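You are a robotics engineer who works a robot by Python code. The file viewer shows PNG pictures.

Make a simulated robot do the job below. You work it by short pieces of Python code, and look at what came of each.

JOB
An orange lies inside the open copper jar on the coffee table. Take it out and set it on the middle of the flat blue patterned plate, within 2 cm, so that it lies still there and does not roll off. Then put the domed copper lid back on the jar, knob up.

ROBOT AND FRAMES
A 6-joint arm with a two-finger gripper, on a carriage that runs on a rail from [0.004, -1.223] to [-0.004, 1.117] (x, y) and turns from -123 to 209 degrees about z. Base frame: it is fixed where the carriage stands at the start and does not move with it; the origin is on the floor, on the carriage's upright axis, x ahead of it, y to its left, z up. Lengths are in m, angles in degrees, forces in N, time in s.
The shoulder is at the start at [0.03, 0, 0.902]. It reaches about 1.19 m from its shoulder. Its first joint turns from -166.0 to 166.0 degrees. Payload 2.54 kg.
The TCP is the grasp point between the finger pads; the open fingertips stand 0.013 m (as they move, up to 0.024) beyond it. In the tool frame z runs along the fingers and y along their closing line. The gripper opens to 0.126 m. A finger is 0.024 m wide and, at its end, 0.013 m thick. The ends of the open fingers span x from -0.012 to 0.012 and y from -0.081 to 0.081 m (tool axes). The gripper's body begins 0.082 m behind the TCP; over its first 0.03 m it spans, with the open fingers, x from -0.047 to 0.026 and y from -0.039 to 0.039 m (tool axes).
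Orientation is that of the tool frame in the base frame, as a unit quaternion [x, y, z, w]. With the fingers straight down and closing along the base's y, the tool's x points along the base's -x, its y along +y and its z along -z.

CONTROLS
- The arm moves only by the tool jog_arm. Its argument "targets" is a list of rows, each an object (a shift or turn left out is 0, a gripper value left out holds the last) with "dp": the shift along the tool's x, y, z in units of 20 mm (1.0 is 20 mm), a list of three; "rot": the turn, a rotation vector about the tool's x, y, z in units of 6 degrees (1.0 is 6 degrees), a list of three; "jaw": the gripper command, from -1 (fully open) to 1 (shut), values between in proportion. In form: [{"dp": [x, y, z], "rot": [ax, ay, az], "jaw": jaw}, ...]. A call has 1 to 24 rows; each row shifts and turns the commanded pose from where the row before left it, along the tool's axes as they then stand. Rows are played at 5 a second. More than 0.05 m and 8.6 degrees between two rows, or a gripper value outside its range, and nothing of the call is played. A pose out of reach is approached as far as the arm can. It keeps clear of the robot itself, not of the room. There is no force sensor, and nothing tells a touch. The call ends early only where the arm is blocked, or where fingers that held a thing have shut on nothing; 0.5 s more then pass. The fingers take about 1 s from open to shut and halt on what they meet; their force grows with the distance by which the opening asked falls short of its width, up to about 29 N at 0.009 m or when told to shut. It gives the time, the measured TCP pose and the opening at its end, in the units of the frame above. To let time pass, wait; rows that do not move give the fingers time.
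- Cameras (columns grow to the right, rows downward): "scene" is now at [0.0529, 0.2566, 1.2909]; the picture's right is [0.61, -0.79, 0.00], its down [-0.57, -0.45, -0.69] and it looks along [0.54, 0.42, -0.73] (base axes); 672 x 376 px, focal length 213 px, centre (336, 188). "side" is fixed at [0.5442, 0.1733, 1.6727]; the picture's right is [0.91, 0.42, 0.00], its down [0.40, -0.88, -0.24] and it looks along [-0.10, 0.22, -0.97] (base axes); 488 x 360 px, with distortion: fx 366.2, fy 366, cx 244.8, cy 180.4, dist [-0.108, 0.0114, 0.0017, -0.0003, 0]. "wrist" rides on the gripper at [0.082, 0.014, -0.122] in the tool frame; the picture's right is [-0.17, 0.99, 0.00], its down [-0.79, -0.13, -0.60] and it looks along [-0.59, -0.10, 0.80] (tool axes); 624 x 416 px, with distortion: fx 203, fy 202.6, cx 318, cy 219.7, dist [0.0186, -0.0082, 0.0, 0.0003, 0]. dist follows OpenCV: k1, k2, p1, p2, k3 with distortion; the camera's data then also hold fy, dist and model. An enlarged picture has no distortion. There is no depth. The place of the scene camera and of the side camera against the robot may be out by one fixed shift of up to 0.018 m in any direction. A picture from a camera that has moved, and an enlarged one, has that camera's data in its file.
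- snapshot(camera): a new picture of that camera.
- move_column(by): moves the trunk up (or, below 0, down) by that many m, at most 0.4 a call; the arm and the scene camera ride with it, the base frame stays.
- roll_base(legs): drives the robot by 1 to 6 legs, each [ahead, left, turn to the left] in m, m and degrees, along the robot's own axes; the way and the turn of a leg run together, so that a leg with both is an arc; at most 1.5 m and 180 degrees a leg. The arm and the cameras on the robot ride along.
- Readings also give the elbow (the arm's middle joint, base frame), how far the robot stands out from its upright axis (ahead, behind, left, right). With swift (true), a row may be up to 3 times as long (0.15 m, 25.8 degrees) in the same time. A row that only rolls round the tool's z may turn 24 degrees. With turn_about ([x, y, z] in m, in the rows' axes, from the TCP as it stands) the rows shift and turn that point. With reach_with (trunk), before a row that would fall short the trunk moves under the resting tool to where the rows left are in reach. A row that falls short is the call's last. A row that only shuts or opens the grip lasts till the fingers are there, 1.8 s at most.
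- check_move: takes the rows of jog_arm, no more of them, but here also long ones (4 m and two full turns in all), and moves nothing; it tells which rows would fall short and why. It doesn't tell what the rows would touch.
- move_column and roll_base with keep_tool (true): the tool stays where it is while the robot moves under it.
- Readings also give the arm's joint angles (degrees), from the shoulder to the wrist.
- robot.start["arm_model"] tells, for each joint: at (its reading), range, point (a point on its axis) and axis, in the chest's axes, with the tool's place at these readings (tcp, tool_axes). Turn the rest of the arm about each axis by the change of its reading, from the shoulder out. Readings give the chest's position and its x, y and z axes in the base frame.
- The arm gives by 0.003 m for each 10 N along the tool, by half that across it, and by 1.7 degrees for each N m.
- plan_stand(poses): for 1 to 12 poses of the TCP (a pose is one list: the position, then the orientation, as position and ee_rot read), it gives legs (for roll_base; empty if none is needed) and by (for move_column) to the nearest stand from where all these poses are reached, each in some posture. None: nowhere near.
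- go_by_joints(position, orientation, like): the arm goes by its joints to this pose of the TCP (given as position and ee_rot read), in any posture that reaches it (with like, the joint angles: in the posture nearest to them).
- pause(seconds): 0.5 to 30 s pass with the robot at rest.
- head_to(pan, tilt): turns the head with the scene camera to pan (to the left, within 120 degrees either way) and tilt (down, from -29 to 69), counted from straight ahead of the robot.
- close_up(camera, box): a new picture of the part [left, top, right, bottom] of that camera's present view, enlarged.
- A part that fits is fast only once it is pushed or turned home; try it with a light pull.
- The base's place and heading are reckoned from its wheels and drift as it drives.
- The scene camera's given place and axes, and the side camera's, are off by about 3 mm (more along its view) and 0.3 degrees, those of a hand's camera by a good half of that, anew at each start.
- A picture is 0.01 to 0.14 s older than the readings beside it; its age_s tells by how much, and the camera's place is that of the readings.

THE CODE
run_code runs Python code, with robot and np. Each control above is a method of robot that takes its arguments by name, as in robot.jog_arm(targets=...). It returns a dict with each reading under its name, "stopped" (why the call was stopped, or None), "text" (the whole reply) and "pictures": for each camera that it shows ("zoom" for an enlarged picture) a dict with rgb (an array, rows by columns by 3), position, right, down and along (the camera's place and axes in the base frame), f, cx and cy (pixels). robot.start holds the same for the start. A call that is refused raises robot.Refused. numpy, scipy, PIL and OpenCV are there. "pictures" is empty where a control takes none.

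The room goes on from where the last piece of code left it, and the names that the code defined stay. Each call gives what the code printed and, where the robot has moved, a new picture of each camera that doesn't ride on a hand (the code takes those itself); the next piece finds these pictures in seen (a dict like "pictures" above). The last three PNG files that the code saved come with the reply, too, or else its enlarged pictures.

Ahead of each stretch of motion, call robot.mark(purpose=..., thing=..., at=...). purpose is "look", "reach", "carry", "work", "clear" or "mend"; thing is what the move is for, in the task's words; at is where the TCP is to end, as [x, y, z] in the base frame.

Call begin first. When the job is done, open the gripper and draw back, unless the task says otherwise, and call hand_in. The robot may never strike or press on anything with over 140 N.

Request:
begin()

```text
The code runs in /workdir/runs/start0.
time_s: 0.0
position: [0.1562, 0.3892, 0.94]
ee_rot: [0.003, 1.0, 0.0, -0.001]
grip_width: 0.1249
joint angles: [-72.0, -8.8, 0.0, 114.2, 0.0, 90.0, 72.3]
elbow: [0.0079, -0.066, 1.3416]
trunk travel left (down, up): [-0.123, 0.367]
robot x, y, heading: [-0.0034, 0.0006, -0.1]
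stands out: [0.238, 0.238, 1.348, 1.453]
chest position: [-0.0002, -0.0003, 0.9028]
chest axes: [[1.0, 0.0, 0.0], [0.0, 1.0, 0.0], [0.0, 0.0, 1.0]]
head pan, tilt: [37.8, 46.6]
at 0 s; pictures: scene, side
```

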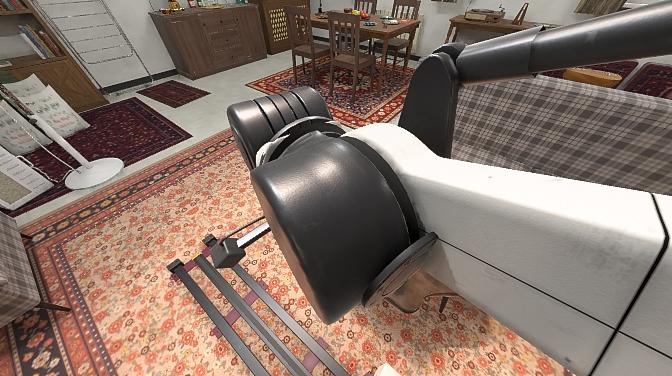

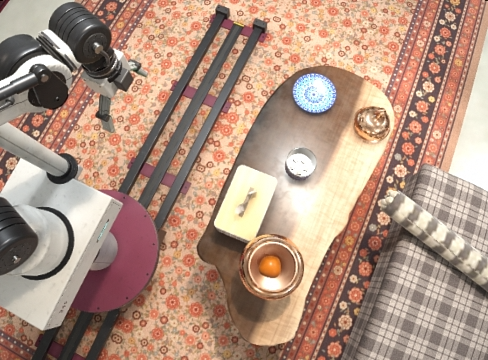

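```python
import numpy as np
from PIL import Image
s=robot.start
for k,v in s.items():
    if k=='pictures':
        for c,p in v.items(): print(c,{a:b for a,b in p.items() if a!='rgb'})
    else: print(k,v)
z1=robot.close_up(camera='side',box=[220,215,320,315])
z2=robot.close_up(camera='side',box=[280,60,400,160])
z3=robot.snapshot(camera='wrist')
for n,z in (('a',z1),('b',z2),('c',z3)):
    for c,p in z['pictures'].items():
        print(c,{a:b for a,b in p.items() if a!='rgb'},p['rgb'].shape)
        Image.fromarray(p['rgb']).save(n+'.png')
```

```text
stopped None
text time_s: 0.0
position: [0.1562, 0.3892, 0.94]
ee_rot: [0.003, 1.0, 0.0, -0.001]
grip_width: 0.1249
joint angles: [-72.0, -8.8, 0.0, 114.2, 0.0, 90.0, 72.3]
elbow: [0.0079, -0.066, 1.3416]
trunk travel left (down, up): [-0.123, 0.367]
robot x, y, heading: [-0.0034, 0.0006, -0.1]
stands out: [0.238, 0.238, 1.348, 1.453]
chest position: [-0.0002, -0.0003, 0.9028]
chest axes: [[1.0, 0.0, 0.0], [0.0, 1.0, 0.0], [0.0, 0.0, 1.0]]
head pan, tilt: [37.8, 46.6]
time_s 0.0
position [0.1562, 0.3892, 0.94]
ee_rot [0.003, 1.0, 0.0, -0.001]
grip_width 0.1249
joint angles [-72.0, -8.8, 0.0, 114.2, 0.0, 90.0, 72.3]
elbow [0.0079, -0.066, 1.3416]
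trunk travel left (down, up) [-0.123, 0.367]
robot x, y, heading [-0.0034, 0.0006, -0.1]
stands out [0.238, 0.238, 1.348, 1.453]
chest position [-0.0002, -0.0003, 0.9028]
chest axes [[1.0, 0.0, 0.0], [0.0, 1.0, 0.0], [0.0, 0.0, 1.0]]
head pan, tilt [37.8, 46.6]
scene {'position': array([0.0529, 0.2566, 1.2909]), 'right': array([ 0.6131, -0.79  ,  0.    ]), 'down': array([-0.5743, -0.4458, -0.6866]), 'along': array([ 0.5424,  0.421 , -0.727 ]), 'f': 212.6, 'cx': 336.0, 'cy': 188.0, 'age_s': 0.019}
wrist {'position': array([0.0753, 0.4026, 1.0613]), 'right': array([1.705e-01, 9.854e-01, 2.000e-04]), 'down': array([ 0.791 , -0.137 ,  0.5963]), 'along': array([ 0.5875, -0.1015, -0.8028]), 'f': 203.0, 'cx': 318.0, 'cy': 219.7, 'fy': 202.6, 'dist': array([ 0.0186, -0.0082,  0.    ,  0.0003,  0.    ]), 'model': 'radial', 'age_s': 0.034}
side {'position': array([0.5442, 0.1733, 1.6727]), 'right': array([0.9092, 0.4163, 0.    ]), 'down': array([ 0.404 , -0.8822, -0.2419]), 'along': array([-0.1007,  0.22  , -0.9703]), 'f': 366.2, 'cx': 244.8, 'cy': 180.4, 'fy': 366.0, 'dist': array([-0.108 ,  0.0114,  0.0017, -0.0003,  0.    ]), 'model': 'radial', 'age_s': 0.097}
arm_model {'at': [-72.02, -8.8, 0.0, 114.19, -0.01, 89.99, 72.29], 'range': [[-164.0, 164.0], [-52.0, 84.0], [0.0, 0.0], [28.0, 167.0], [-164.0, 164.0], [-115.0, 115.0], [-172.0, 172.0]], 'point': [[0.03, 0.0, -0.178], [0.03, 0.0, 0.0], [0.0237, -0.0195, 0.1326], [0.0089, -0.0651, 0.4419], [0.1251, 0.2931, 0.2728], [0.156, 0.3882, 0.2728], [0.156, 0.3882, 0.2078]], 'axis': [[0.0, 0.0, -1.0], [0.0, 0.0, 0.0], [0.0, 0.0, 0.0], [0.0, 0.0, 0.0], [0.3088, 0.9512, 0.0], [-0.9511, 0.3087, -0.0002], [0.0002, 0.0001, -1.0]], 'slides': [False, False, False, False, False, False, False], 'tcp': [0.1561, 0.3882, 0.0371], 'tool_axes':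 [[-1.0, 0.0047, -0.0002], [0.0047, 1.0, 0.0001], [0.0002, 0.0001, -1.0]]}
zoom {'position': array([0.5442, 0.1733, 1.6727]), 'right': array([0.9092, 0.4163, 0.    ]), 'down': array([ 0.404 , -0.8822, -0.2419]), 'along': array([-0.1007,  0.22  , -0.9703]), 'f': 1285.7, 'cx': 153.6, 'cy': -121.7, 'age_s': 0.097} (360, 488, 3)
zoom {'position': array([0.5442, 0.1733, 1.6727]), 'right': array([0.9092, 0.4163, 0.    ]), 'down': array([ 0.404 , -0.8822, -0.2419]), 'along': array([-0.1007,  0.22  , -0.9703]), 'f': 1261.8, 'cx': -93.5, 'cy': 430.0, 'age_s': 0.097} (360, 488, 3)
wrist {'position': array([0.0753, 0.4026, 1.0613]), 'right': array([1.705e-01, 9.854e-01, 2.000e-04]), 'down': array([ 0.791 , -0.137 ,  0.5963]), 'along': array([ 0.5875, -0.1015, -0.8028]), 'f': 203.0, 'cx': 318.0, 'cy': 219.7, 'fy': 202.6, 'dist': array([ 0.0186, -0.0082,  0.    ,  0.0003,  0.    ]), 'model': 'radial', 'age_s': 0.034} (416, 624, 3)
at 0 s; pictures: a.png, b.png, c.png
```

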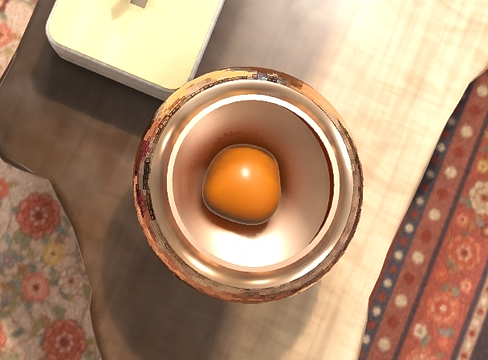

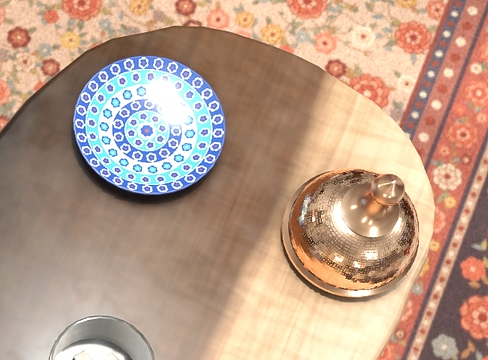

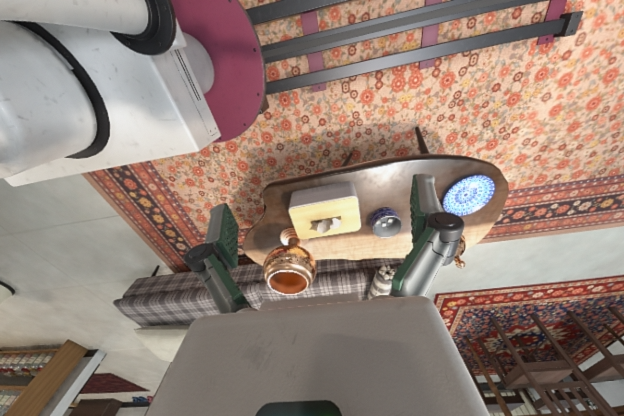

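```python
import cv2
from scipy.spatial.transform import Rotation as R
def save(z,n):
    p=list(z['pictures'].values())[0] if 'pictures' in z else z
    Image.fromarray(p['rgb']).save(n+'.png'); return p
def info(p): return {a:b for a,b in p.items() if a!='rgb'}
def ray(p,u,v):
    fy=p.get('fy',p['f'])
    if 'dist' in p and p['dist'] is not None:
        K=np.array([[p['f'],0,p['cx']],[0,fy,p['cy']],[0,0,1.]])
        x,y=cv2.undistortPoints(np.array([[[u,v]]],float),K,np.array(p['dist'],float))[0,0]
    else: x,y=(u-p['cx'])/p['f'],(v-p['cy'])/fy
    d=x*np.array(p['right'])+y*np.array(p['down'])+np.array(p['along'])
    return np.array(p['position'],float),d/np.linalg.norm(d)
def onz(p,u,v,z):
    o,d=ray(p,u,v); return o+d*(z-o[2])/d[2]
def tri(*obs):
    A=np.zeros((3,3));b=np.zeros(3);rs=[ray(*o) for o in obs]
    for o,d in rs:
        M=np.eye(3)-np.outer(d,d);A+=M;b+=M@o
    x=np.linalg.solve(A,b)
    return x,[np.linalg.norm(np.cross(x-o,d)) for o,d in rs]
def proj(p,X):
    X=np.atleast_2d(X)-np.array(p['position'])
    c=np.stack([X@np.array(p['right']),X@np.array(p['down']),X@np.array(p['along'])],1)
    fy=p.get('fy',p['f'])
    K=np.array([[p['f'],0,p['cx']],[0,fy,p['cy']],[0,0,1.]])
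    d=np.array(p['dist'],float) if p.get('dist') is not None else np.zeros(5)
    return cv2.projectPoints(c,np.zeros(3),np.zeros(3),K,d)[0][:,0]
S_jar=z1['pictures']['zoom'];S_pl=z2['pictures']['zoom'];W0=z3['pictures']['wrist']
W_jar=save(robot.close_up(camera='wrist',box=[235,215,345,305]),'a')
W_pl=save(robot.close_up(camera='wrist',box=[410,160,520,280]),'b')
S_lid=save(robot.close_up(camera='side',box=[340,92,410,152]),'c')
print(info(W_jar),info(W_pl),info(S_lid))
```

```text
{'position': array([0.0753, 0.4026, 1.0613]), 'right': array([1.705e-01, 9.854e-01, 2.000e-04]), 'down': array([ 0.791 , -0.137 ,  0.5963]), 'along': array([ 0.5875, -0.1015, -0.8028]), 'f': 934.6, 'cx': 440.4, 'cy': 21.4, 'age_s': 0.034} {'position': array([0.0753, 0.4026, 1.0613]), 'right': array([1.705e-01, 9.854e-01, 2.000e-04]), 'down': array([ 0.791 , -0.137 ,  0.5963]), 'along': array([ 0.5875, -0.1015, -0.8028]), 'f': 702.6, 'cx': -192.2, 'cy': 205.7, 'age_s': 0.034} {'position': array([0.5442, 0.1733, 1.6727]), 'right': array([0.9092, 0.4163, 0.    ]), 'down': array([ 0.404 , -0.8822, -0.2419]), 'along': array([-0.1007,  0.22  , -0.9703]), 'f': 2100.6, 'cx': -520.1, 'cy': 523.9, 'age_s': 0.097}
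at 0 s; pictures: a.png, b.png, c.png
```

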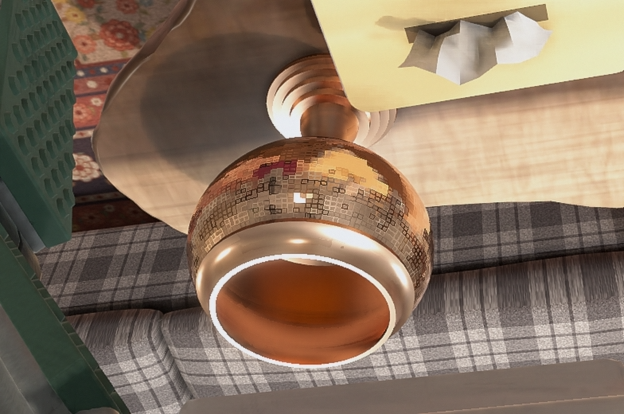

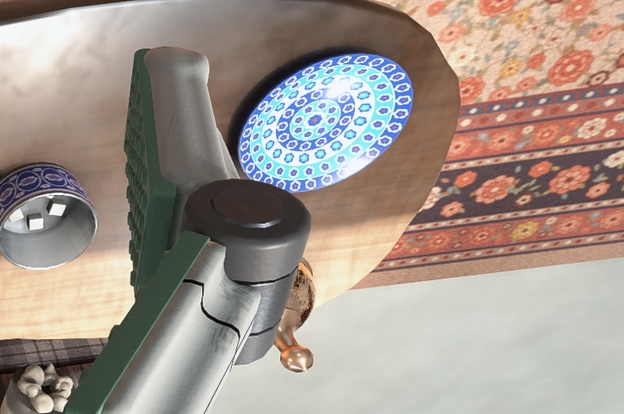

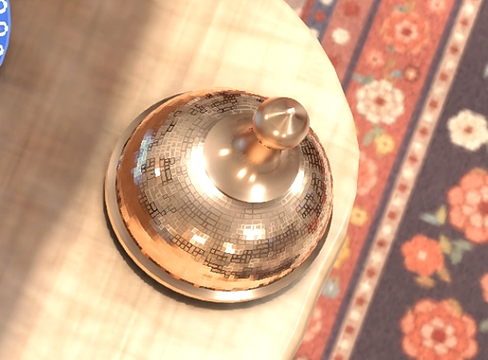

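```python
from scipy.optimize import least_squares
print('plate',tri((S_pl,147,130),(W_pl,315,120)))
print('knobtip',tri((S_lid,290,113),(W_pl,303,370)))
print('knobball',tri((S_lid,280,123),(W_pl,296,358)))
def fitcirc(obs,x0):
    def res(x):
        r=[]
        for p,pts in obs:
            for u,v in pts:
                q=onz(p,u,v,x[2]); r.append(np.hypot(q[0]-x[0],q[1]-x[1])-x[3])
        return r
    o=least_squares(res,x0); return o.x,np.abs(o.fun).max()
def up(p,n,box=None,k=2):
    im=Image.fromarray(p['rgb'])
    if box: im=im.crop(box)
    im.resize((im.width*k,im.height*k),Image.LANCZOS).save(n+'.png')
print('rim outer',fitcirc([(S_jar,[(168,183),(339,183),(254,94),(254,273)]),(W_jar,[(209,306),(395,315),(300,254),(305,368)])],[0.6,0.1,0.7,0.07]))
print('plate',fitcirc([(S_pl,[(73,125),(225,125),(148,56),(150,194)]),(W_pl,[(412,90),(238,150),(355,53),(295,192)])],[0.5,0.7,0.45,0.07]))
up(S_jar,'a',(120,50,380,310),4)
up(W_jar,'b',(170,40,450,390),3)
```

```text
plate (array([0.51358492, 0.85570087, 0.43776079]), [np.float64(0.005662488141567756), np.float64(0.00566248814156765)])
knobtip (array([0.75047008, 0.83251632, 0.56164882]), [np.float64(0.005762433260370133), np.float64(0.005762433260370495)])
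knobball (array([0.75029525, 0.83399777, 0.54522735]), [np.float64(0.0057540193107311205), np.float64(0.005754019310730966)])
rim outer (array([0.60807277, 0.21456714, 0.65694771, 0.0656673 ]), np.float64(0.003063967865584674))
plate (array([0.51369624, 0.85530401, 0.45237872, 0.08016187]), np.float64(0.00690315929563029))
at 0 s; pictures: a.png, b.png
```

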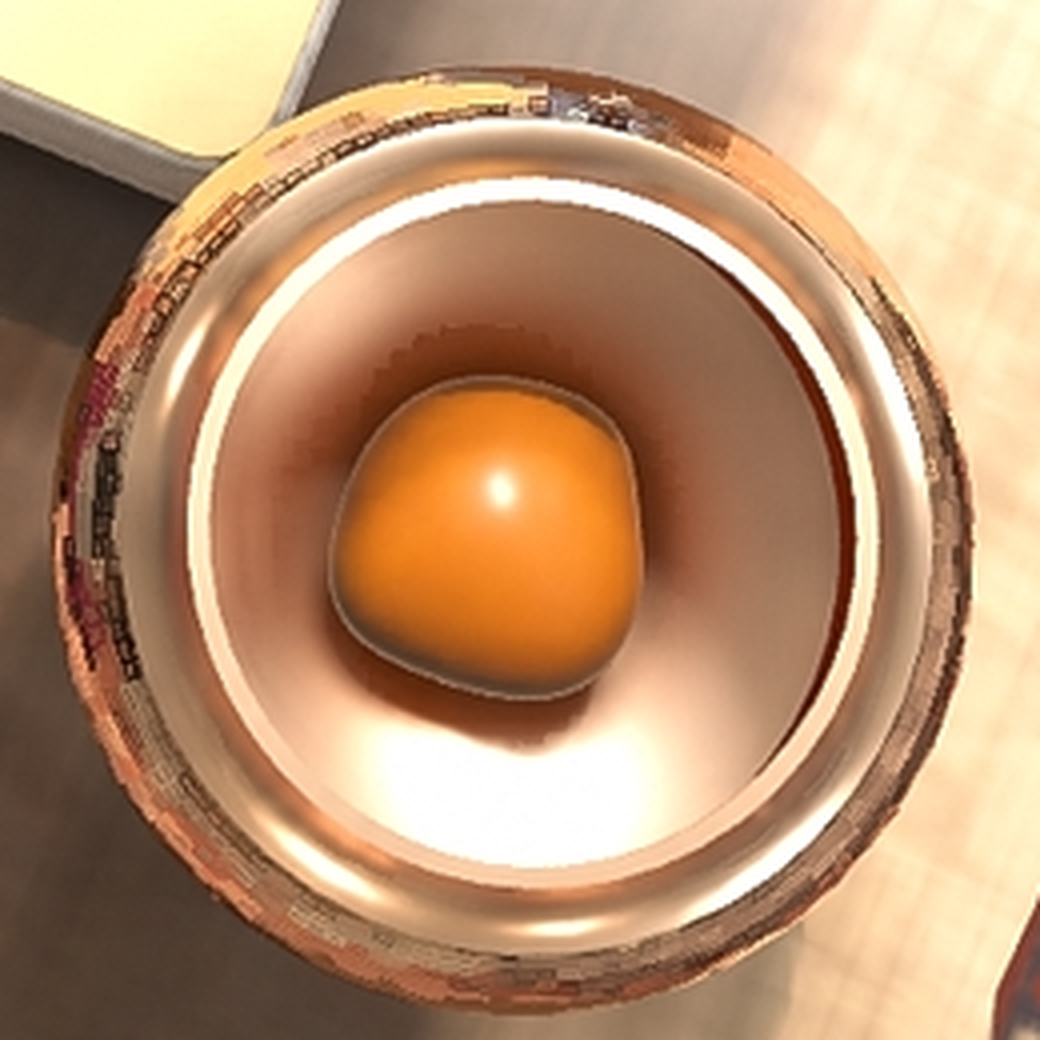

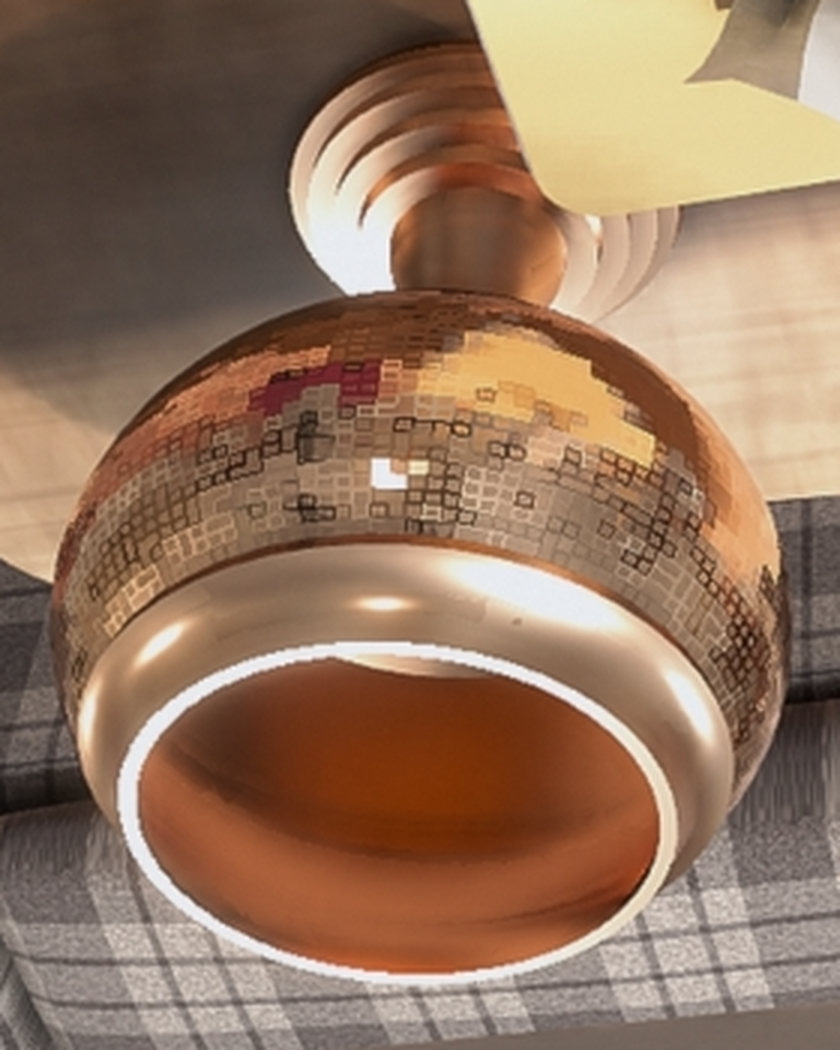

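```python
G=save(robot.close_up(camera='side',box=[70,40,170,140]),'a')
Gw=save(robot.close_up(camera='wrist',box=[160,150,480,330]),'b')
print(info(G),info(Gw))
q=[0,1,0,0]
print(robot.plan_stand(poses=[[0.608,0.2146,0.57]+q,[0.608,0.2146,0.85]+q,[0.514,0.856,0.46]+q,[0.75,0.833,0.53]+q,[0.75,0.833,0.82]+q]))
im=S_jar['rgb'].astype(int)
hsv=cv2.cvtColor(S_jar['rgb'],cv2.COLOR_RGB2HSV)
S_or=save(robot.close_up(camera='side',box=[240,238,300,298]),'c'); print(info(S_or))
```

```text
{'position': array([0.5442, 0.1733, 1.6727]), 'right': array([0.9092, 0.4163, 0.    ]), 'down': array([ 0.404 , -0.8822, -0.2419]), 'along': array([-0.1007,  0.22  , -0.9703]), 'f': 1237.8, 'cx': 679.9, 'cy': 497.1, 'age_s': 0.097} {'position': array([0.0753, 0.4026, 1.0613]), 'right': array([1.705e-01, 9.854e-01, 2.000e-04]), 'down': array([ 0.791 , -0.137 ,  0.5963]), 'along': array([ 0.5875, -0.1015, -0.8028]), 'f': 399.3, 'cx': 308.3, 'cy': 167.2, 'age_s': 0.034}
{'stopped': None, 'text': 'legs: [[-0.0019, 0.6031, 0.0]]\nby: -0.1', 'legs': [[-0.0019, 0.6031, 0.0]], 'by': -0.1, 'pictures': {}}
{'position': array([0.5442, 0.1733, 1.6727]), 'right': array([0.9092, 0.4163, 0.    ]), 'down': array([ 0.404 , -0.8822, -0.2419]), 'along': array([-0.1007,  0.22  , -0.9703]), 'f': 2145.8, 'cx': 94.2, 'cy': -338.6, 'age_s': 0.097}
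at 0 s; pictures: scene, side, a.png, b.png, c.png
```

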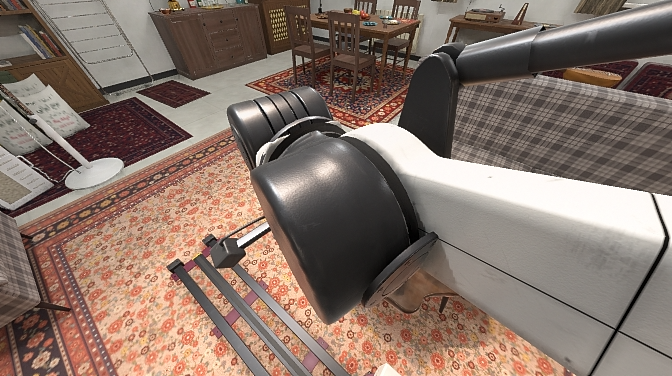

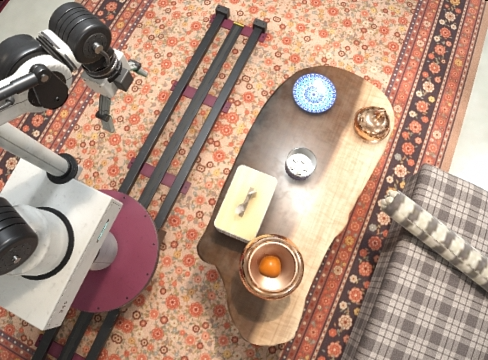

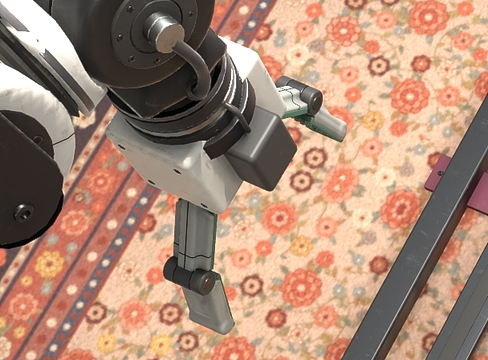

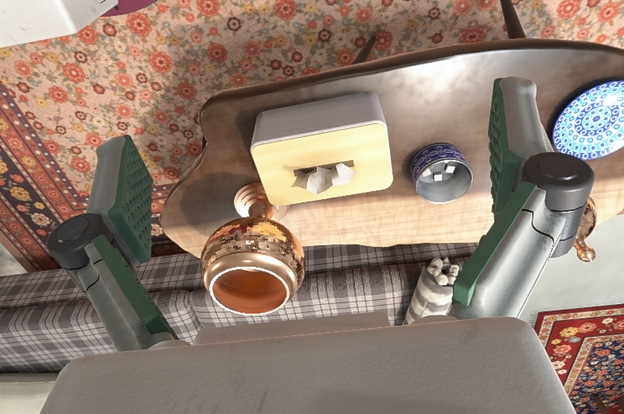

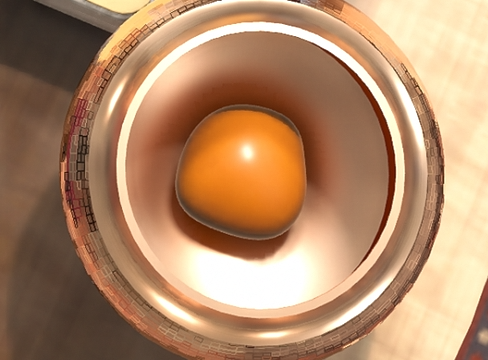

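```python
P0=np.array(s['position']);R0=R.from_quat(s['ee_rot'])
def tool_onx(p,u,v,x,P=P0,Rr=R0):
    o,d=ray(p,u,v);o=Rr.inv().apply(o-P);d=Rr.inv().apply(d)
    return o+d*(x-o[0])/d[0]
for x in (0.012,0.015,0.018):
    print(x,[tool_onx(Gw,u,v,x).round(4) for u,v in [(558,170),(75,233),(593,172),(524,168),(47,243),(103,224)]])
print('tips',[tool_onx(Gw,u,v,0.012).round(4) for u,v in [(496,78),(536,85),(130,136),(97,148)]])
print('prox',[tool_onx(Gw,u,v,0.012).round(4) for u,v in [(470,305),(520,315),(553,240),(76,272),(115,348)]])
def tool_onx2(u,v,x): return tool_onx(G,u,v,x).round(4)
print([tool_onx2(205,283,-0.016),tool_onx2(316,102,-0.016)])
pts=np.array([(176,185),(178,165),(186,143),(200,122),(220,108),(245,104),(270,109),(290,120),(301,135),(305,160),(306,190),(301,215),(288,232),(265,240),(240,238),(215,229),(193,217),(180,202)],float)
O=np.array([onz(S_or,u,v,0.58) for u,v in pts])
for a in range(0,180,10):
    d=np.array([np.cos(np.radians(a)),np.sin(np.radians(a)),0]);t=O@d
    print(a,round(t.max()-t.min(),4))
print(O.mean(0))
```

```text
0.012 [array([ 0.012 ,  0.0643, -0.0421]), array([ 0.012 , -0.0643, -0.0431]), array([ 0.012 ,  0.0712, -0.0444]), array([ 0.012 ,  0.0571, -0.0397]), array([ 0.012 , -0.0713, -0.0457]), array([ 0.012 , -0.057 , -0.0408])]
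0.015 [array([ 0.015 ,  0.062 , -0.0455]), array([ 0.015 , -0.061 , -0.0465]), array([ 0.015 ,  0.0687, -0.0478]), array([ 0.015 ,  0.0552, -0.0432]), array([ 0.015 , -0.0676, -0.049 ]), array([ 0.015 , -0.054 , -0.0443])]
0.018 [array([ 0.018 ,  0.0598, -0.049 ]), array([ 0.018 , -0.0576, -0.0499]), array([ 0.018 ,  0.0662, -0.0511]), array([ 0.018 ,  0.0533, -0.0468]), array([ 0.018 , -0.064 , -0.0523]), array([ 0.018 , -0.051 , -0.0478])]
tips [array([0.012 , 0.0687, 0.0108]), array([0.012 , 0.0783, 0.0017]), array([ 0.012 , -0.0675,  0.0081]), array([ 0.012 , -0.0785,  0.0026])]
prox [array([ 0.012 ,  0.032 , -0.0768]), array([ 0.012 ,  0.0398, -0.0797]), array([ 0.012 ,  0.0529, -0.0637]), array([ 0.012 , -0.0568, -0.0575]), array([ 0.012 , -0.0378, -0.0788])]
[array([-0.016 , -0.0632, -0.0673]), array([-0.016 ,  0.0676, -0.0652])]
0 0.0657
10 0.0645
20 0.0642
30 0.065
40 0.0669
50 0.0685
60 0.068
70 0.0676
80 0.0663
90 0.0644
100 0.0642
110 0.0647
120 0.0661
130 0.067
140 0.068
150 0.0679
160 0.0676
170 0.0661
[0.60614088 0.21420112 0.58      ]
at 0 s; pictures: none, as the robot has not moved
```

```python
def down(yaw): return R.from_euler('z',yaw,degrees=True)*R.from_quat([0,1,0,0])
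def rows_from(P,Rr,poses,jaws=None):
    rows=[]
    for i,(p,r) in enumerate(poses):
        row={'dp':(Rr.inv().apply(np.array(p)-P)/0.02).tolist(),'rot':((Rr.inv()*r).as_rotvec(degrees=True)/6).tolist()}
        if jaws is not None and jaws[i] is not None: row['jaw']=float(jaws[i])
        rows.append(row);P=np.array(p,float);Rr=r
    return rows
for by in (0.3,0.4,0.5,0.6):
    for nm,p in (('jar',[0.608,0.2146,0.56]),('jarup',[0.608,0.2146,0.86]),('plate',[0.514,0.856,0.455]),('lid',[0.75,0.833,0.52]),('lidup',[0.75,0.833,0.82])):
        p=np.array(p)-[0,by,0]
        r=robot.check_move(targets=rows_from(P0,R0,[([0.5,0.2,0.85],down(0)),(p,down(5))]))
        print(by,nm,r['text'].replace('\n',' | '))
```

```text
0.3 jar every row is in reach
0.3 jarup every row is in reach
0.3 plate every row is in reach
0.3 lid every row is in reach
0.3 lidup every row is in reach
0.4 jar every row is in reach
0.4 jarup every row is in reach
0.4 plate every row is in reach
0.4 lid every row is in reach
0.4 lidup every row is in reach
0.5 jar every row is in reach
0.5 jarup every row is in reach
0.5 plate every row is in reach
0.5 lid every row is in reach
0.5 lidup every row is in reach
0.6 jar every row is in reach
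0.6 jarup every row is in reach
0.6 plate would fall short: row 2 (row 2: joint 3 at its end (1 is at the shoulder); short by 0.088 m and 2.0 degrees; the last pose is in reach with the trunk moved by -0.1 m; with reach_with the robot looks for a place from which the rows are in reach)
0.6 lid every row is in reach
0.6 lidup every row is in reach
at 0 s; pictures: scene, side
```

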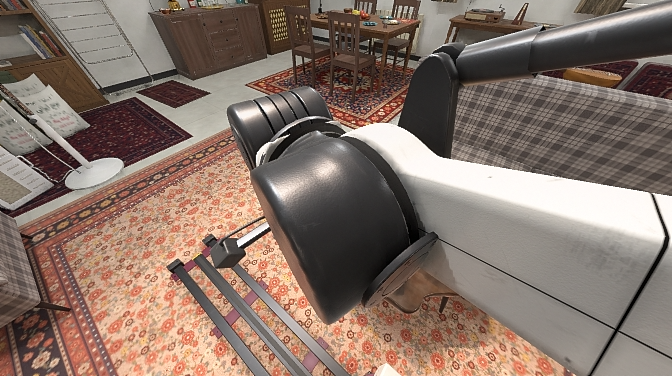

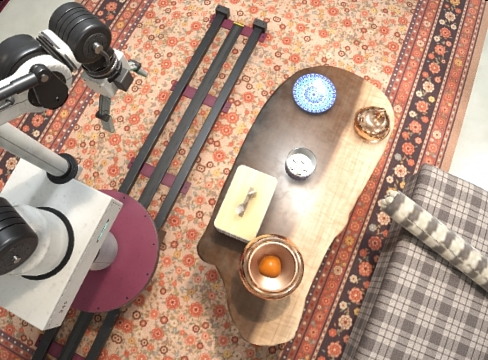

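```python
for by in (0.0,0.15,0.2,0.25,0.3,0.35):
    for nm,p in (('jar',[0.60,0.2146,0.545]),('jar',[0.60,0.2146,0.52]),('plate',[0.514,0.856,0.44]),('lid',[0.77,0.85,0.50]),('lidup',[0.77,0.85,0.84])):
        p=np.array(p)-[0,by,0]
        r=robot.check_move(targets=rows_from(P0,R0,[([0.5,0.2,0.85],down(0)),(p,down(5))]))
        if 'every' not in r['text']: print(by,nm,p,r['text'].replace('\n',' | '))
```

```text
0.0 plate [0.514 0.856 0.44 ] would fall short: row 2 (row 2: joint 2 at its end (1 is at the shoulder); short by 0.116 m and 1.0 degrees; no clear posture reaches the last pose from here; with reach_with the robot looks for a place from which the rows are in reach)
0.0 lid [0.77 0.85 0.5 ] would fall short: row 2 (row 2: joint 2 at its end (1 is at the shoulder); short by 0.219 m and 1.0 degrees; no clear posture reaches the last pose from here; with reach_with the robot looks for a place from which the rows are in reach)
0.0 lidup [0.77 0.85 0.84] would fall short: row 2 (row 2: the arm is stretched; short by 0.197 m and 1.0 degrees; no clear posture reaches the last pose from here; with reach_with the robot looks for a place from which the rows are in reach)
0.15 lid [0.77 0.7  0.5 ] would fall short: row 2 (row 2: joint 2 at its end (1 is at the shoulder); short by 0.111 m and 1.0 degrees; no clear posture reaches the last pose from here; with reach_with the robot looks for a place from which the rows are in reach)
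0.15 lidup [0.77 0.7  0.84] would fall short: row 2 (row 2: the arm is stretched; short by 0.081 m and 0.0 degrees; no clear posture reaches the last pose from here; with reach_with the robot looks for a place from which the rows are in reach)
0.2 lid [0.77 0.65 0.5 ] would fall short: row 2 (row 2: joint 2 at its end (1 is at the shoulder); short by 0.079 m and 0.0 degrees; no clear posture reaches the last pose from here; it does with the tool turned by [23.0, -19.0, 0.0] degrees about the base axes; with reach_with the robot looks for a place from which the rows are in reach)
0.2 lidup [0.77 0.65 0.84] would fall short: row 2 (row 2: the arm is stretched; short by 0.044 m and 0.0 degrees; no clear posture reaches the last pose from here; it does with the tool turned by [23.0, -19.0, 0.0] degrees about the base axes; with reach_with the robot looks for a place from which the rows are in reach)
0.25 lid [0.77 0.6  0.5 ] would fall short: row 2 (row 2: joint 2 at its end (1 is at the shoulder); short by 0.048 m and 0.0 degrees; no clear posture reaches the last pose from here; it does with the tool turned by [23.0, -19.0, 0.0] degrees about the base axes; with reach_with the robot looks for a place from which the rows are in reach)
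0.25 lidup [0.77 0.6  0.84] would fall short: row 2 (row 2: the arm is stretched; short by 0.011 m and 0.0 degrees; the last pose is in reach with the trunk moved by 0.05 m; with reach_with the robot looks for a place from which the rows are in reach)
0.3 lid [0.77 0.55 0.5 ] would fall short: row 2 (row 2: joint 2 at its end (1 is at the shoulder); short by 0.02 m and 0.0 degrees; the last pose is in reach with the trunk moved by -0.05 m; with reach_with the robot looks for a place from which the rows are in reach)
at 0 s; pictures: scene, side
```

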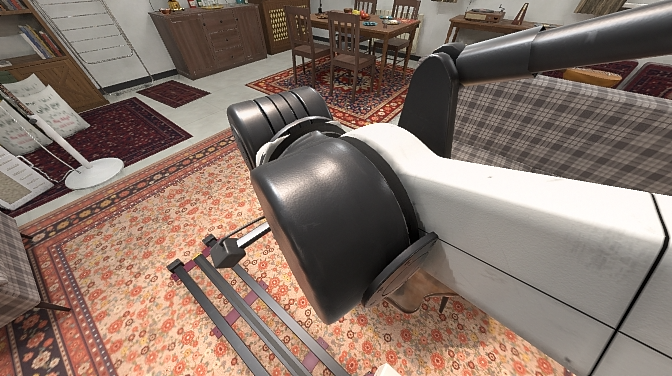

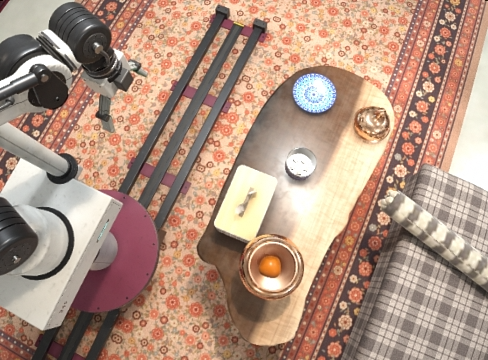

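```python
def sh(p,d):
    q=dict(p);q['position']=np.array(p['position'])+d;return q
def edge_ring(p,X,r,z,n=48,span=0.006,mode='ridge'):
    g=cv2.GaussianBlur(p['rgb'].astype(np.float32).mean(2),(0,0),0.8)
    from scipy.ndimage import map_coordinates
    out=[]
    for a in np.linspace(0,2*np.pi,n,endpoint=False):
        rr=np.linspace(r-span,r+span,81)
        uv=proj(p,np.stack([X[0]+rr*np.cos(a),X[1]+rr*np.sin(a),np.full_like(rr,z)],1))
        val=map_coordinates(g,[uv[:,1],uv[:,0]],order=1)
        gr=np.gradient(val)
        i={'ridge':np.argmax(val),'up':np.argmax(gr),'down':np.argmin(gr)}[mode]
        out.append(uv[i])
    return np.array(out)
sj=np.array([(188,540),(878,540),(535,177),(540,888),(290,283),(778,283),(290,787),(780,783)])/4+[120,50]-0.375
wj=np.array([(118,797),(678,828),(380,642),(420,985),(200,686),(600,703),(200,922),(600,938)])/3+[170,40]-0.33
def res(x):
    d=x[:3];r=[]
    for (u,v),y in (((205,283),-0.0635),((316,102),0.0635)):
        o,dd=ray(sh(G,d),u,v);X=P0+R0.apply([-0.0135,y,-0.0445]);r+=list(np.cross(X-o,dd))
    r.append(tri((sh(S_pl,d),147,130),(W_pl,315,120))[1][0])
    r.append(tri((sh(S_lid,d),280,123),(W_pl,296,358))[1][0])
    for p,pts in ((sh(S_jar,d),sj),(W_jar,wj)):
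        for u,v in pts:
            q=onz(p,u,v,x[5]); r.append(0.5*(np.hypot(q[0]-x[3],q[1]-x[4])-x[6]))
    return r
o=least_squares(res,[0,0,0,0.608,0.214,0.657,0.066]);print(o.x.round(4),np.round(o.fun,4))
D=o.x[:3]
print(tri((sh(S_pl,D),147,130),(W_pl,315,120)),tri((sh(S_lid,D),280,123),(W_pl,296,358)))
print(onz(sh(S_or,D),241,172,0.58))
```

```text
[-0.01    0.0024 -0.0348  0.5954  0.2172  0.6657  0.0635] [-0.0001  0.0007  0.0002  0.0004 -0.0003 -0.0004  0.0008  0.0006 -0.0001
  0.      0.0003 -0.0001 -0.0004  0.0005  0.0003 -0.0002  0.0003 -0.0001
 -0.0001  0.0001 -0.0003  0.0002  0.0001 -0.0006]
(array([0.50352131, 0.83870949, 0.45071073]), [np.float64(0.0007663066935375141), np.float64(0.0007663066935371512)]) (array([0.73107785, 0.81566926, 0.5577961 ]), [np.float64(0.0006283322411733967), np.float64(0.000628332241173328)])
[0.59350602 0.21537335 0.58      ]
at 0 s; pictures: none, as the robot has not moved
```

```python
from scipy.spatial.transform import Slerp
from scipy.interpolate import splprep,splev
st={'P':P0.copy(),'R':R0}
def jaw(w): return float(np.clip(1-2*w/0.126,-1,1))
def upd(r):
    st['P']=np.array(r['position']);st['R']=R.from_quat(r['ee_rot']);st['r']=r
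    print('t',r['time_s'],'P',r['position'],'q',r['ee_rot'],'w',r['grip_width'],'stopped',r['stopped'],'J',r['joint angles'])
def bez(ctrl,t):
    c=[np.array(x,float) for x in ctrl]
    while len(c)>1: c=[(1-t)*a+t*b for a,b in zip(c[:-1],c[1:])]
    return c[0]
def plan(ctrl,Rt,n,j0=None,j1=None,ramp=3):
    ctrl=[st['P']]+list(ctrl)
    T=np.linspace(0,1,400);C=np.array([bez(ctrl,t) for t in T])
    L=np.r_[0,np.cumsum(np.linalg.norm(np.diff(C,axis=0),axis=1))]
    v=np.array([min(1,(i+1)/(ramp+1),(n-i)/(ramp+1)) for i in range(n)]);f=np.cumsum(v)/v.sum();f[-1]=1
    sl=Slerp([0,1],R.concatenate([st['R'],Rt]))
    poses=[(bez(ctrl,np.interp(x*L[-1],L,T)),sl(x)) for x in f]
    jaws=None if j1 is None else [j0+(j1-j0)*min(1,x*1.25) for x in f]
    return rows_from(st['P'],st['R'],poses,jaws),poses
def go(ctrl,Rt,n,**k):
    rows,_=plan(ctrl,Rt,n,**k);r=robot.jog_arm(targets=rows);upd(r);return r
robot.mark(purpose='reach',thing='orange',at=[0.597,0.216,0.585])
r=go([[0.55,0.235,0.90],[0.597,0.216,0.76]],down(7),16,j0=-1,j1=jaw(0.080))
print(r['text']);print(r['pictures'].keys())
W1=save(robot.snapshot(camera='wrist'),'a');print(info(W1))
```

```text
t 3.7 P [0.5999, 0.2145, 0.7602] q [-0.062, 0.998, 0.001, 0.002] w 0.0782 stopped None J [-20.6, 29.4, 0.0, 135.9, 0.1, 89.7, 13.6]
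time_s: 3.7
position: [0.5999, 0.2145, 0.7602]
ee_rot: [-0.062, 0.998, 0.001, 0.002]
grip_width: 0.0782
joint angles: [-20.6, 29.4, 0.0, 135.9, 0.1, 89.7, 13.6]
elbow: [0.2375, 0.0763, 1.2926]
joints allow a turn about the tool's z of: [150.0, -180.0]
trunk travel left (down, up): [-0.123, 0.367]
robot x, y, heading: [-0.0034, 0.0006, -0.1]
stands out: [0.647, 0.238, 1.348, 1.453]
chest position: [-0.0002, -0.0003, 0.9028]
chest axes: [[1.0, 0.0, 0.0], [0.0, 1.0, 0.0], [0.0, 0.0, 1.0]]
head pan, tilt: [37.8, 46.6]
dict_keys([])
{'position': array([0.5158, 0.2184, 0.8803]), 'right': array([0.0424, 0.9991, 0.0036]), 'down': array([ 0.799 , -0.0361,  0.6002]), 'along': array([ 0.5998, -0.0226, -0.7999]), 'f': 203.0, 'cx': 318.0, 'cy': 219.7, 'fy': 202.6, 'dist': array([ 0.0186, -0.0082,  0.    ,  0.0003,  0.    ]), 'model': 'radial', 'age_s': 0.039}
at 4 s; pictures: scene, side, a.png
```

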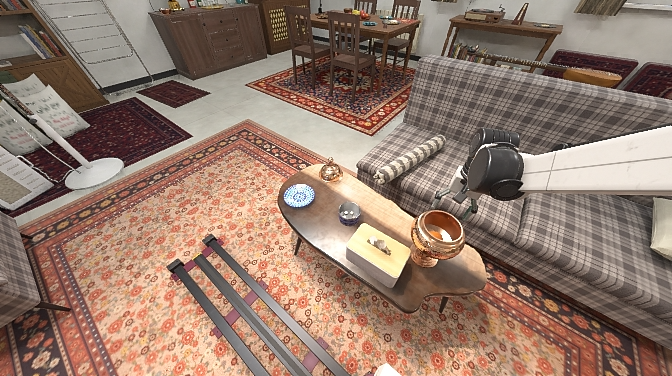

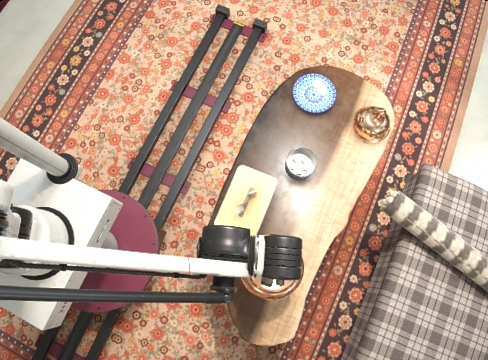

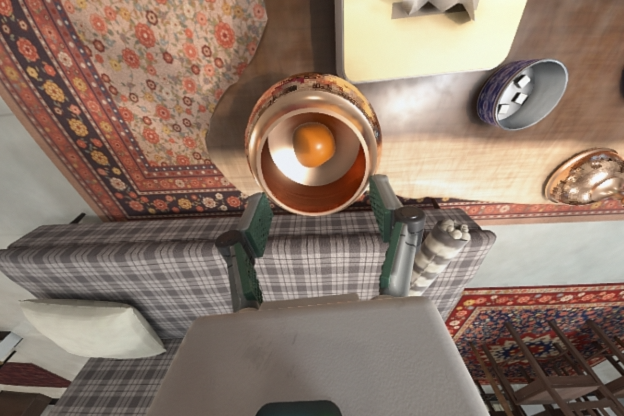

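```python
P1=st['P'].copy();R1=st['R']
W1j=save(robot.close_up(camera='wrist',box=[240,70,390,225]),'a');up(W1j,'a',k=2)
W1f=save(robot.close_up(camera='wrist',box=[205,160,435,315]),'b');up(W1f,'b',k=2)
C1j=save(robot.close_up(camera='scene',box=[395,175,495,275]),'c');up(C1j,'c',k=2)
print(info(W1j),info(W1f),info(C1j))
```

```text
{'position': array([0.5158, 0.2184, 0.8803]), 'right': array([0.0424, 0.9991, 0.0036]), 'down': array([ 0.799 , -0.0361,  0.6002]), 'along': array([ 0.5998, -0.0226, -0.7999]), 'f': 545.1, 'cx': 319.9, 'cy': 399.5, 'age_s': 0.039} {'position': array([0.5158, 0.2184, 0.8803]), 'right': array([0.0424, 0.9991, 0.0036]), 'down': array([ 0.799 , -0.0361,  0.6002]), 'along': array([ 0.5998, -0.0226, -0.7999]), 'f': 542.6, 'cx': 306.7, 'cy': 159.6, 'age_s': 0.039} {'position': array([0.0529, 0.2566, 1.2909]), 'right': array([ 0.6131, -0.79  ,  0.    ]), 'down': array([-0.5743, -0.4458, -0.6866]), 'along': array([ 0.5424,  0.421 , -0.727 ]), 'f': 799.5, 'cx': -73.8, 'cy': 48.9, 'age_s': 0.024}
at 4 s; pictures: a.png, b.png, c.png
```

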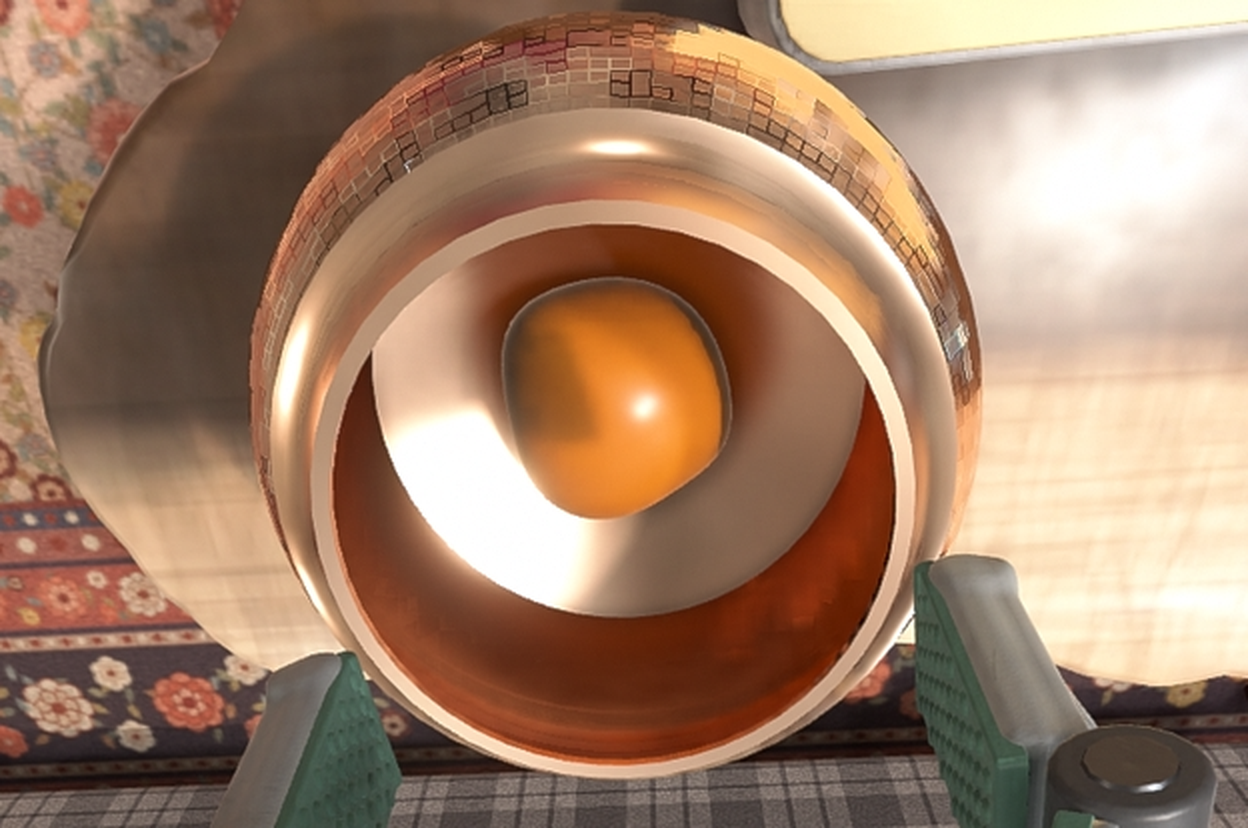

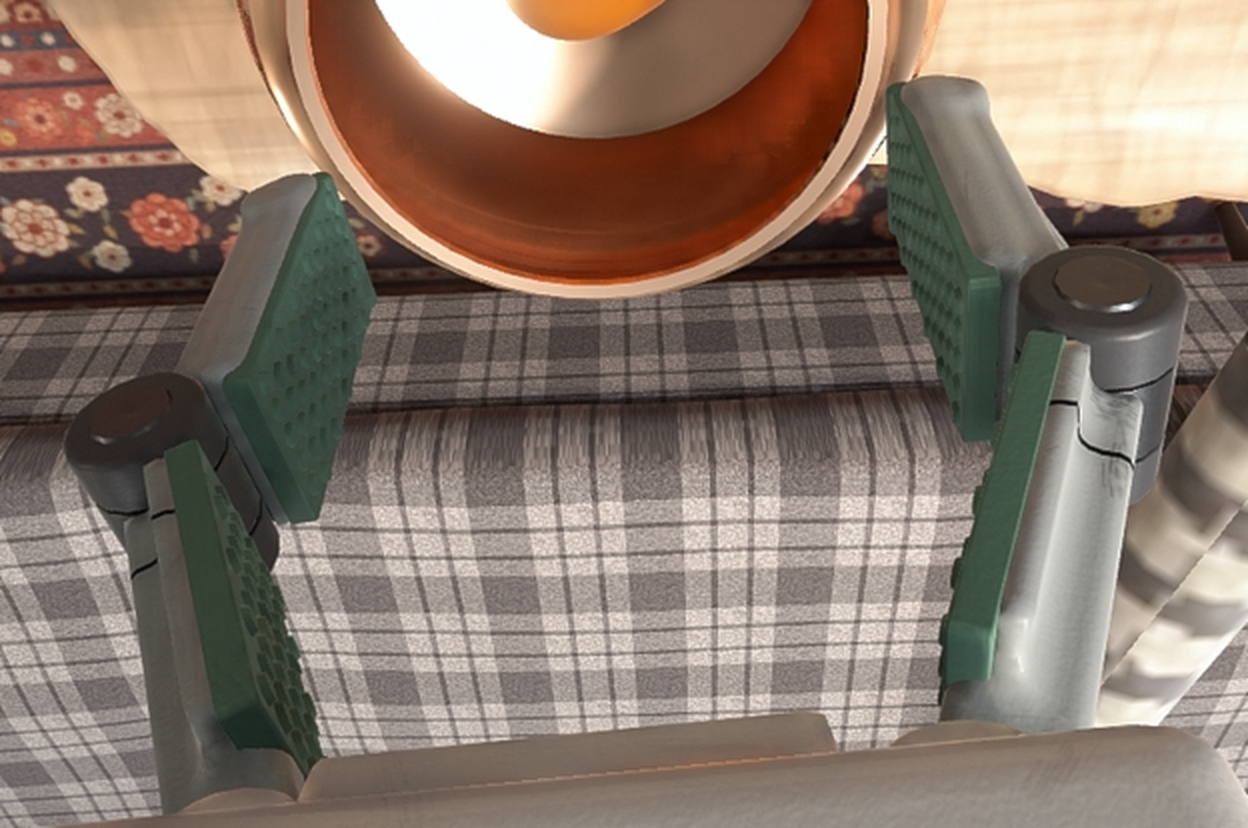

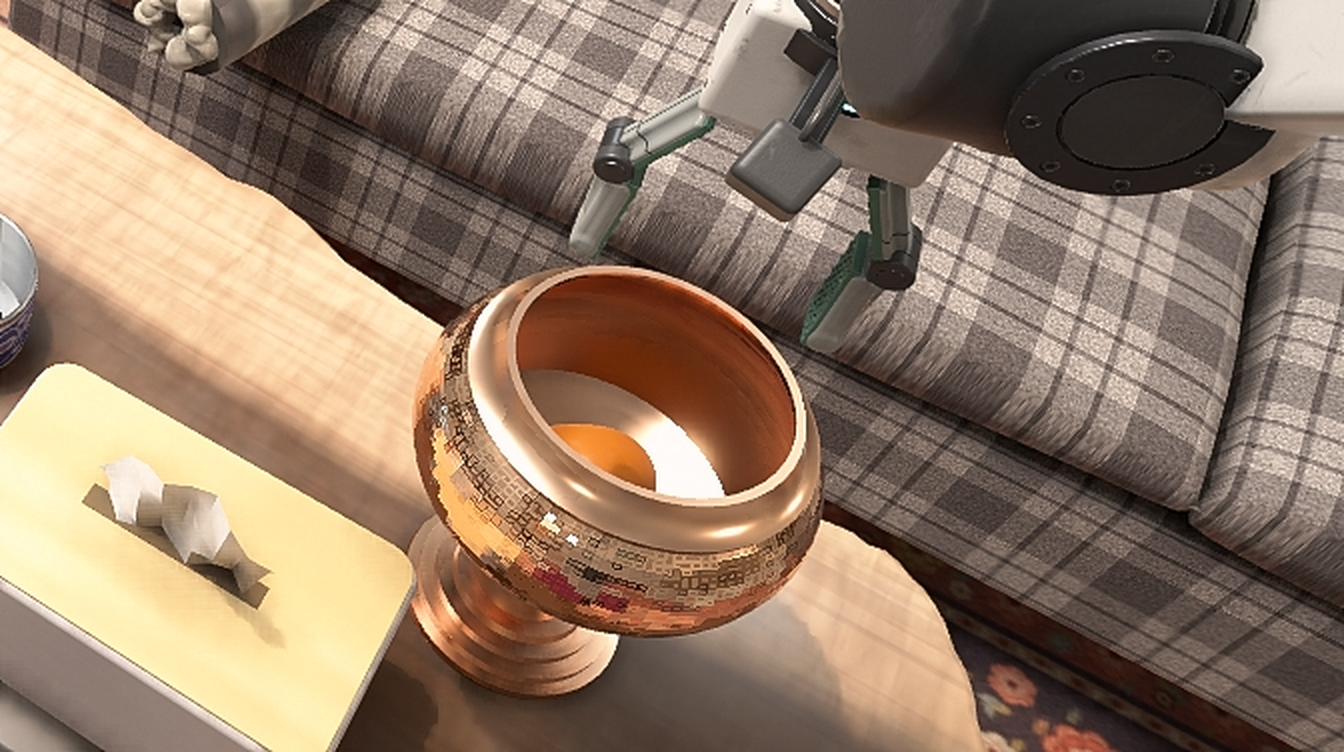

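```python
h=lambda a:np.array(a,float)/2-0.25
w1o=h([(311,485),(914,490),(610,199),(612,778),(400,280),(820,279),(400,700),(826,699)])
w1i=h([(332,490),(895,490),(610,224),(612,762),(372,349),(865,377)])
x,e=fitcirc([(W1j,w1o),(W_jar,wj)],[0.6,0.21,0.66,0.065]);print('outer',x,e)
JAR=x.copy()
def circ_at(p,pts,z):
    Q=np.array([onz(p,u,v,z) for u,v in pts])
    o=least_squares(lambda x:np.hypot(Q[:,0]-x[0],Q[:,1]-x[1])-x[2],[*Q.mean(0)[:2],0.05]);return o.x.round(4),np.abs(o.fun).max().round(4)
print('inner',circ_at(W1j,w1i,x[2]),'outer1',circ_at(W1j,w1o,x[2]),'outer0',circ_at(W_jar,wj,x[2]),'side',circ_at(S_jar,sj,x[2]))
c1o=h([(507,345),(610,266),(806,425),(705,506)])
print('scene',circ_at(C1j,c1o,x[2]))
Dj=np.r_[x[:2]-circ_at(S_jar,sj,x[2])[0][:2],0]
print(Dj)
wo=h([(502,370),(509,322),(545,291),(610,277),(665,288),(705,325),(726,370),(732,410),(722,455),(680,490),(640,512),(600,519),(560,508),(530,478),(512,430)])
M=cv2.moments(wo.astype(np.float32));cw=(M['m10']/M['m00'],M['m01']/M['m00'])
M=cv2.moments(pts.astype(np.float32));cs=(M['m10']/M['m00'],M['m01']/M['m00'])
OR,e=tri((W1j,*cw),(sh(S_or,Dj),*cs));print('orange',OR,e)
O=np.array([onz(sh(S_or,Dj),u,v,OR[2]) for u,v in pts]);T=R1.inv().apply(O-[x[0],x[1],OR[2]]);print(T.min(0),T.max(0))
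O=np.array([onz(W1j,u,v,OR[2]) for u,v in wo]);T=R1.inv().apply(O-[x[0],x[1],OR[2]]);print(T.min(0),T.max(0))
for nm,uv in dict(padtipR=(900,85),padtipL=(320,175),tipoutR=(986,92),tipoutL=(245,200),padbaseR=(970,278),padbaseL=(243,385),knR=(1103,282),knL=(133,415),knoutR=(1186,292),knoutL=(66,440)).items():
    print(nm,[tool_onx(W1f,*h(uv),xx,P1,R1).round(4) for xx in (0.010,0.012,0.014)])
fl=h([(372,352),(385,455),(450,552),(545,606),(630,617),(740,590),(820,515),(863,400)])
for z in (0.57,0.58,0.59,0.60):print(z,circ_at(W1j,fl,z))
```

```text
outer [0.61465774 0.20942867 0.65098204 0.06621861] 0.0019044330371533191
inner (array([0.6138, 0.2092, 0.0618]), np.float64(0.0002)) outer1 (array([0.6146, 0.2089, 0.0667]), np.float64(0.001)) outer0 (array([0.6147, 0.21  , 0.0658]), np.float64(0.001)) side (array([0.6087, 0.2171, 0.0668]), np.float64(0.0009))
scene (array([0.6183, 0.2168, 0.0666]), np.float64(0.0))
[ 0.00595774 -0.00767133  0.        ]
orange [0.61481304 0.20785942 0.54635862] [np.float64(0.00036073329020395875), np.float64(0.00036073329020390606)]
[-0.03361705 -0.03273392 -0.00015948] [0.03322418 0.03333032 0.00014002]
[-0.03716085 -0.03444258 -0.00015969] [0.03253138 0.03247185 0.00015497]
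padtipR [array([0.01  , 0.0444, 0.0257]), array([0.012 , 0.0436, 0.0217]), array([0.014 , 0.0428, 0.0176])]
padtipL [array([ 0.01  , -0.0429,  0.0253]), array([ 0.012 , -0.0413,  0.0213]), array([ 0.014 , -0.0397,  0.0173])]
tipoutR [array([0.01  , 0.055 , 0.0196]), array([0.012 , 0.0539, 0.0157]), array([0.014 , 0.0527, 0.0118])]
tipoutL [array([ 0.01  , -0.0536,  0.0209]), array([ 0.012 , -0.0517,  0.017 ]), array([ 0.014 , -0.0498,  0.0131])]
padbaseR [array([ 0.01  ,  0.0418, -0.0229]), array([ 0.012 ,  0.041 , -0.0256]), array([ 0.014 ,  0.0403, -0.0283])]
padbaseL [array([ 0.01  , -0.0409, -0.0246]), array([ 0.012 , -0.0394, -0.0273]), array([ 0.014 , -0.0378, -0.0299])]
knR [array([ 0.01  ,  0.0545, -0.0267]), array([ 0.012 ,  0.0534, -0.0293]), array([ 0.014 ,  0.0523, -0.0319])]
knL [array([ 0.01  , -0.0532, -0.0275]), array([ 0.012 , -0.0514, -0.03  ]), array([ 0.014 , -0.0495, -0.0326])]
knoutR [array([ 0.01  ,  0.0615, -0.0302]), array([ 0.012 ,  0.0602, -0.0327]), array([ 0.014 ,  0.0589, -0.0352])]
knoutL [array([ 0.01  , -0.0601, -0.0304]), array([ 0.012 , -0.0581, -0.0329]), array([ 0.014 , -0.056 , -0.0354])]
0.57 (array([0.6086, 0.2095, 0.0685]), np.float64(0.0008))
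0.58 (array([0.6056, 0.2098, 0.0663]), np.float64(0.0008))
0.59 (array([0.6026, 0.21  , 0.0641]), np.float64(0.0007))
0.6 (array([0.5996, 0.2103, 0.0619]), np.float64(0.0007))
at 4 s; pictures: none, as the robot has not moved
```

```python
C1l=save(robot.close_up(camera='scene',box=[275,145,355,215]),'c');up(C1l,'c',k=2)
W1l=robot.close_up(camera='wrist',box=[535,135,624,215])['pictures']['zoom']
robot.mark(purpose='reach',thing='orange',at=[0.614,0.209,0.55])
r=go([[0.613,0.209,0.73],[0.6135,0.2085,0.685]],down(7),6,j0=jaw(0.076),j1=jaw(0.066),ramp=2)
P2=st['P'].copy();R2=st['R']
W2=robot.snapshot(camera='wrist')['pictures']['wrist']
W2j=save(robot.close_up(camera='wrist',box=[200,100,440,290]),'a');up(W2j,'a',k=2)
C2j=save(robot.close_up(camera='scene',box=[395,175,495,275]),'b');up(C2j,'b',k=2)
```

```text
t 5.5 P [0.61, 0.2075, 0.6868] q [-0.062, 0.998, -0.001, -0.002] w 0.065 stopped None J [-19.7, 37.8, 0.0, 144.0, -0.1, 90.2, 12.7]
at 5 s; pictures: scene, side, c.png, a.png, b.png
```

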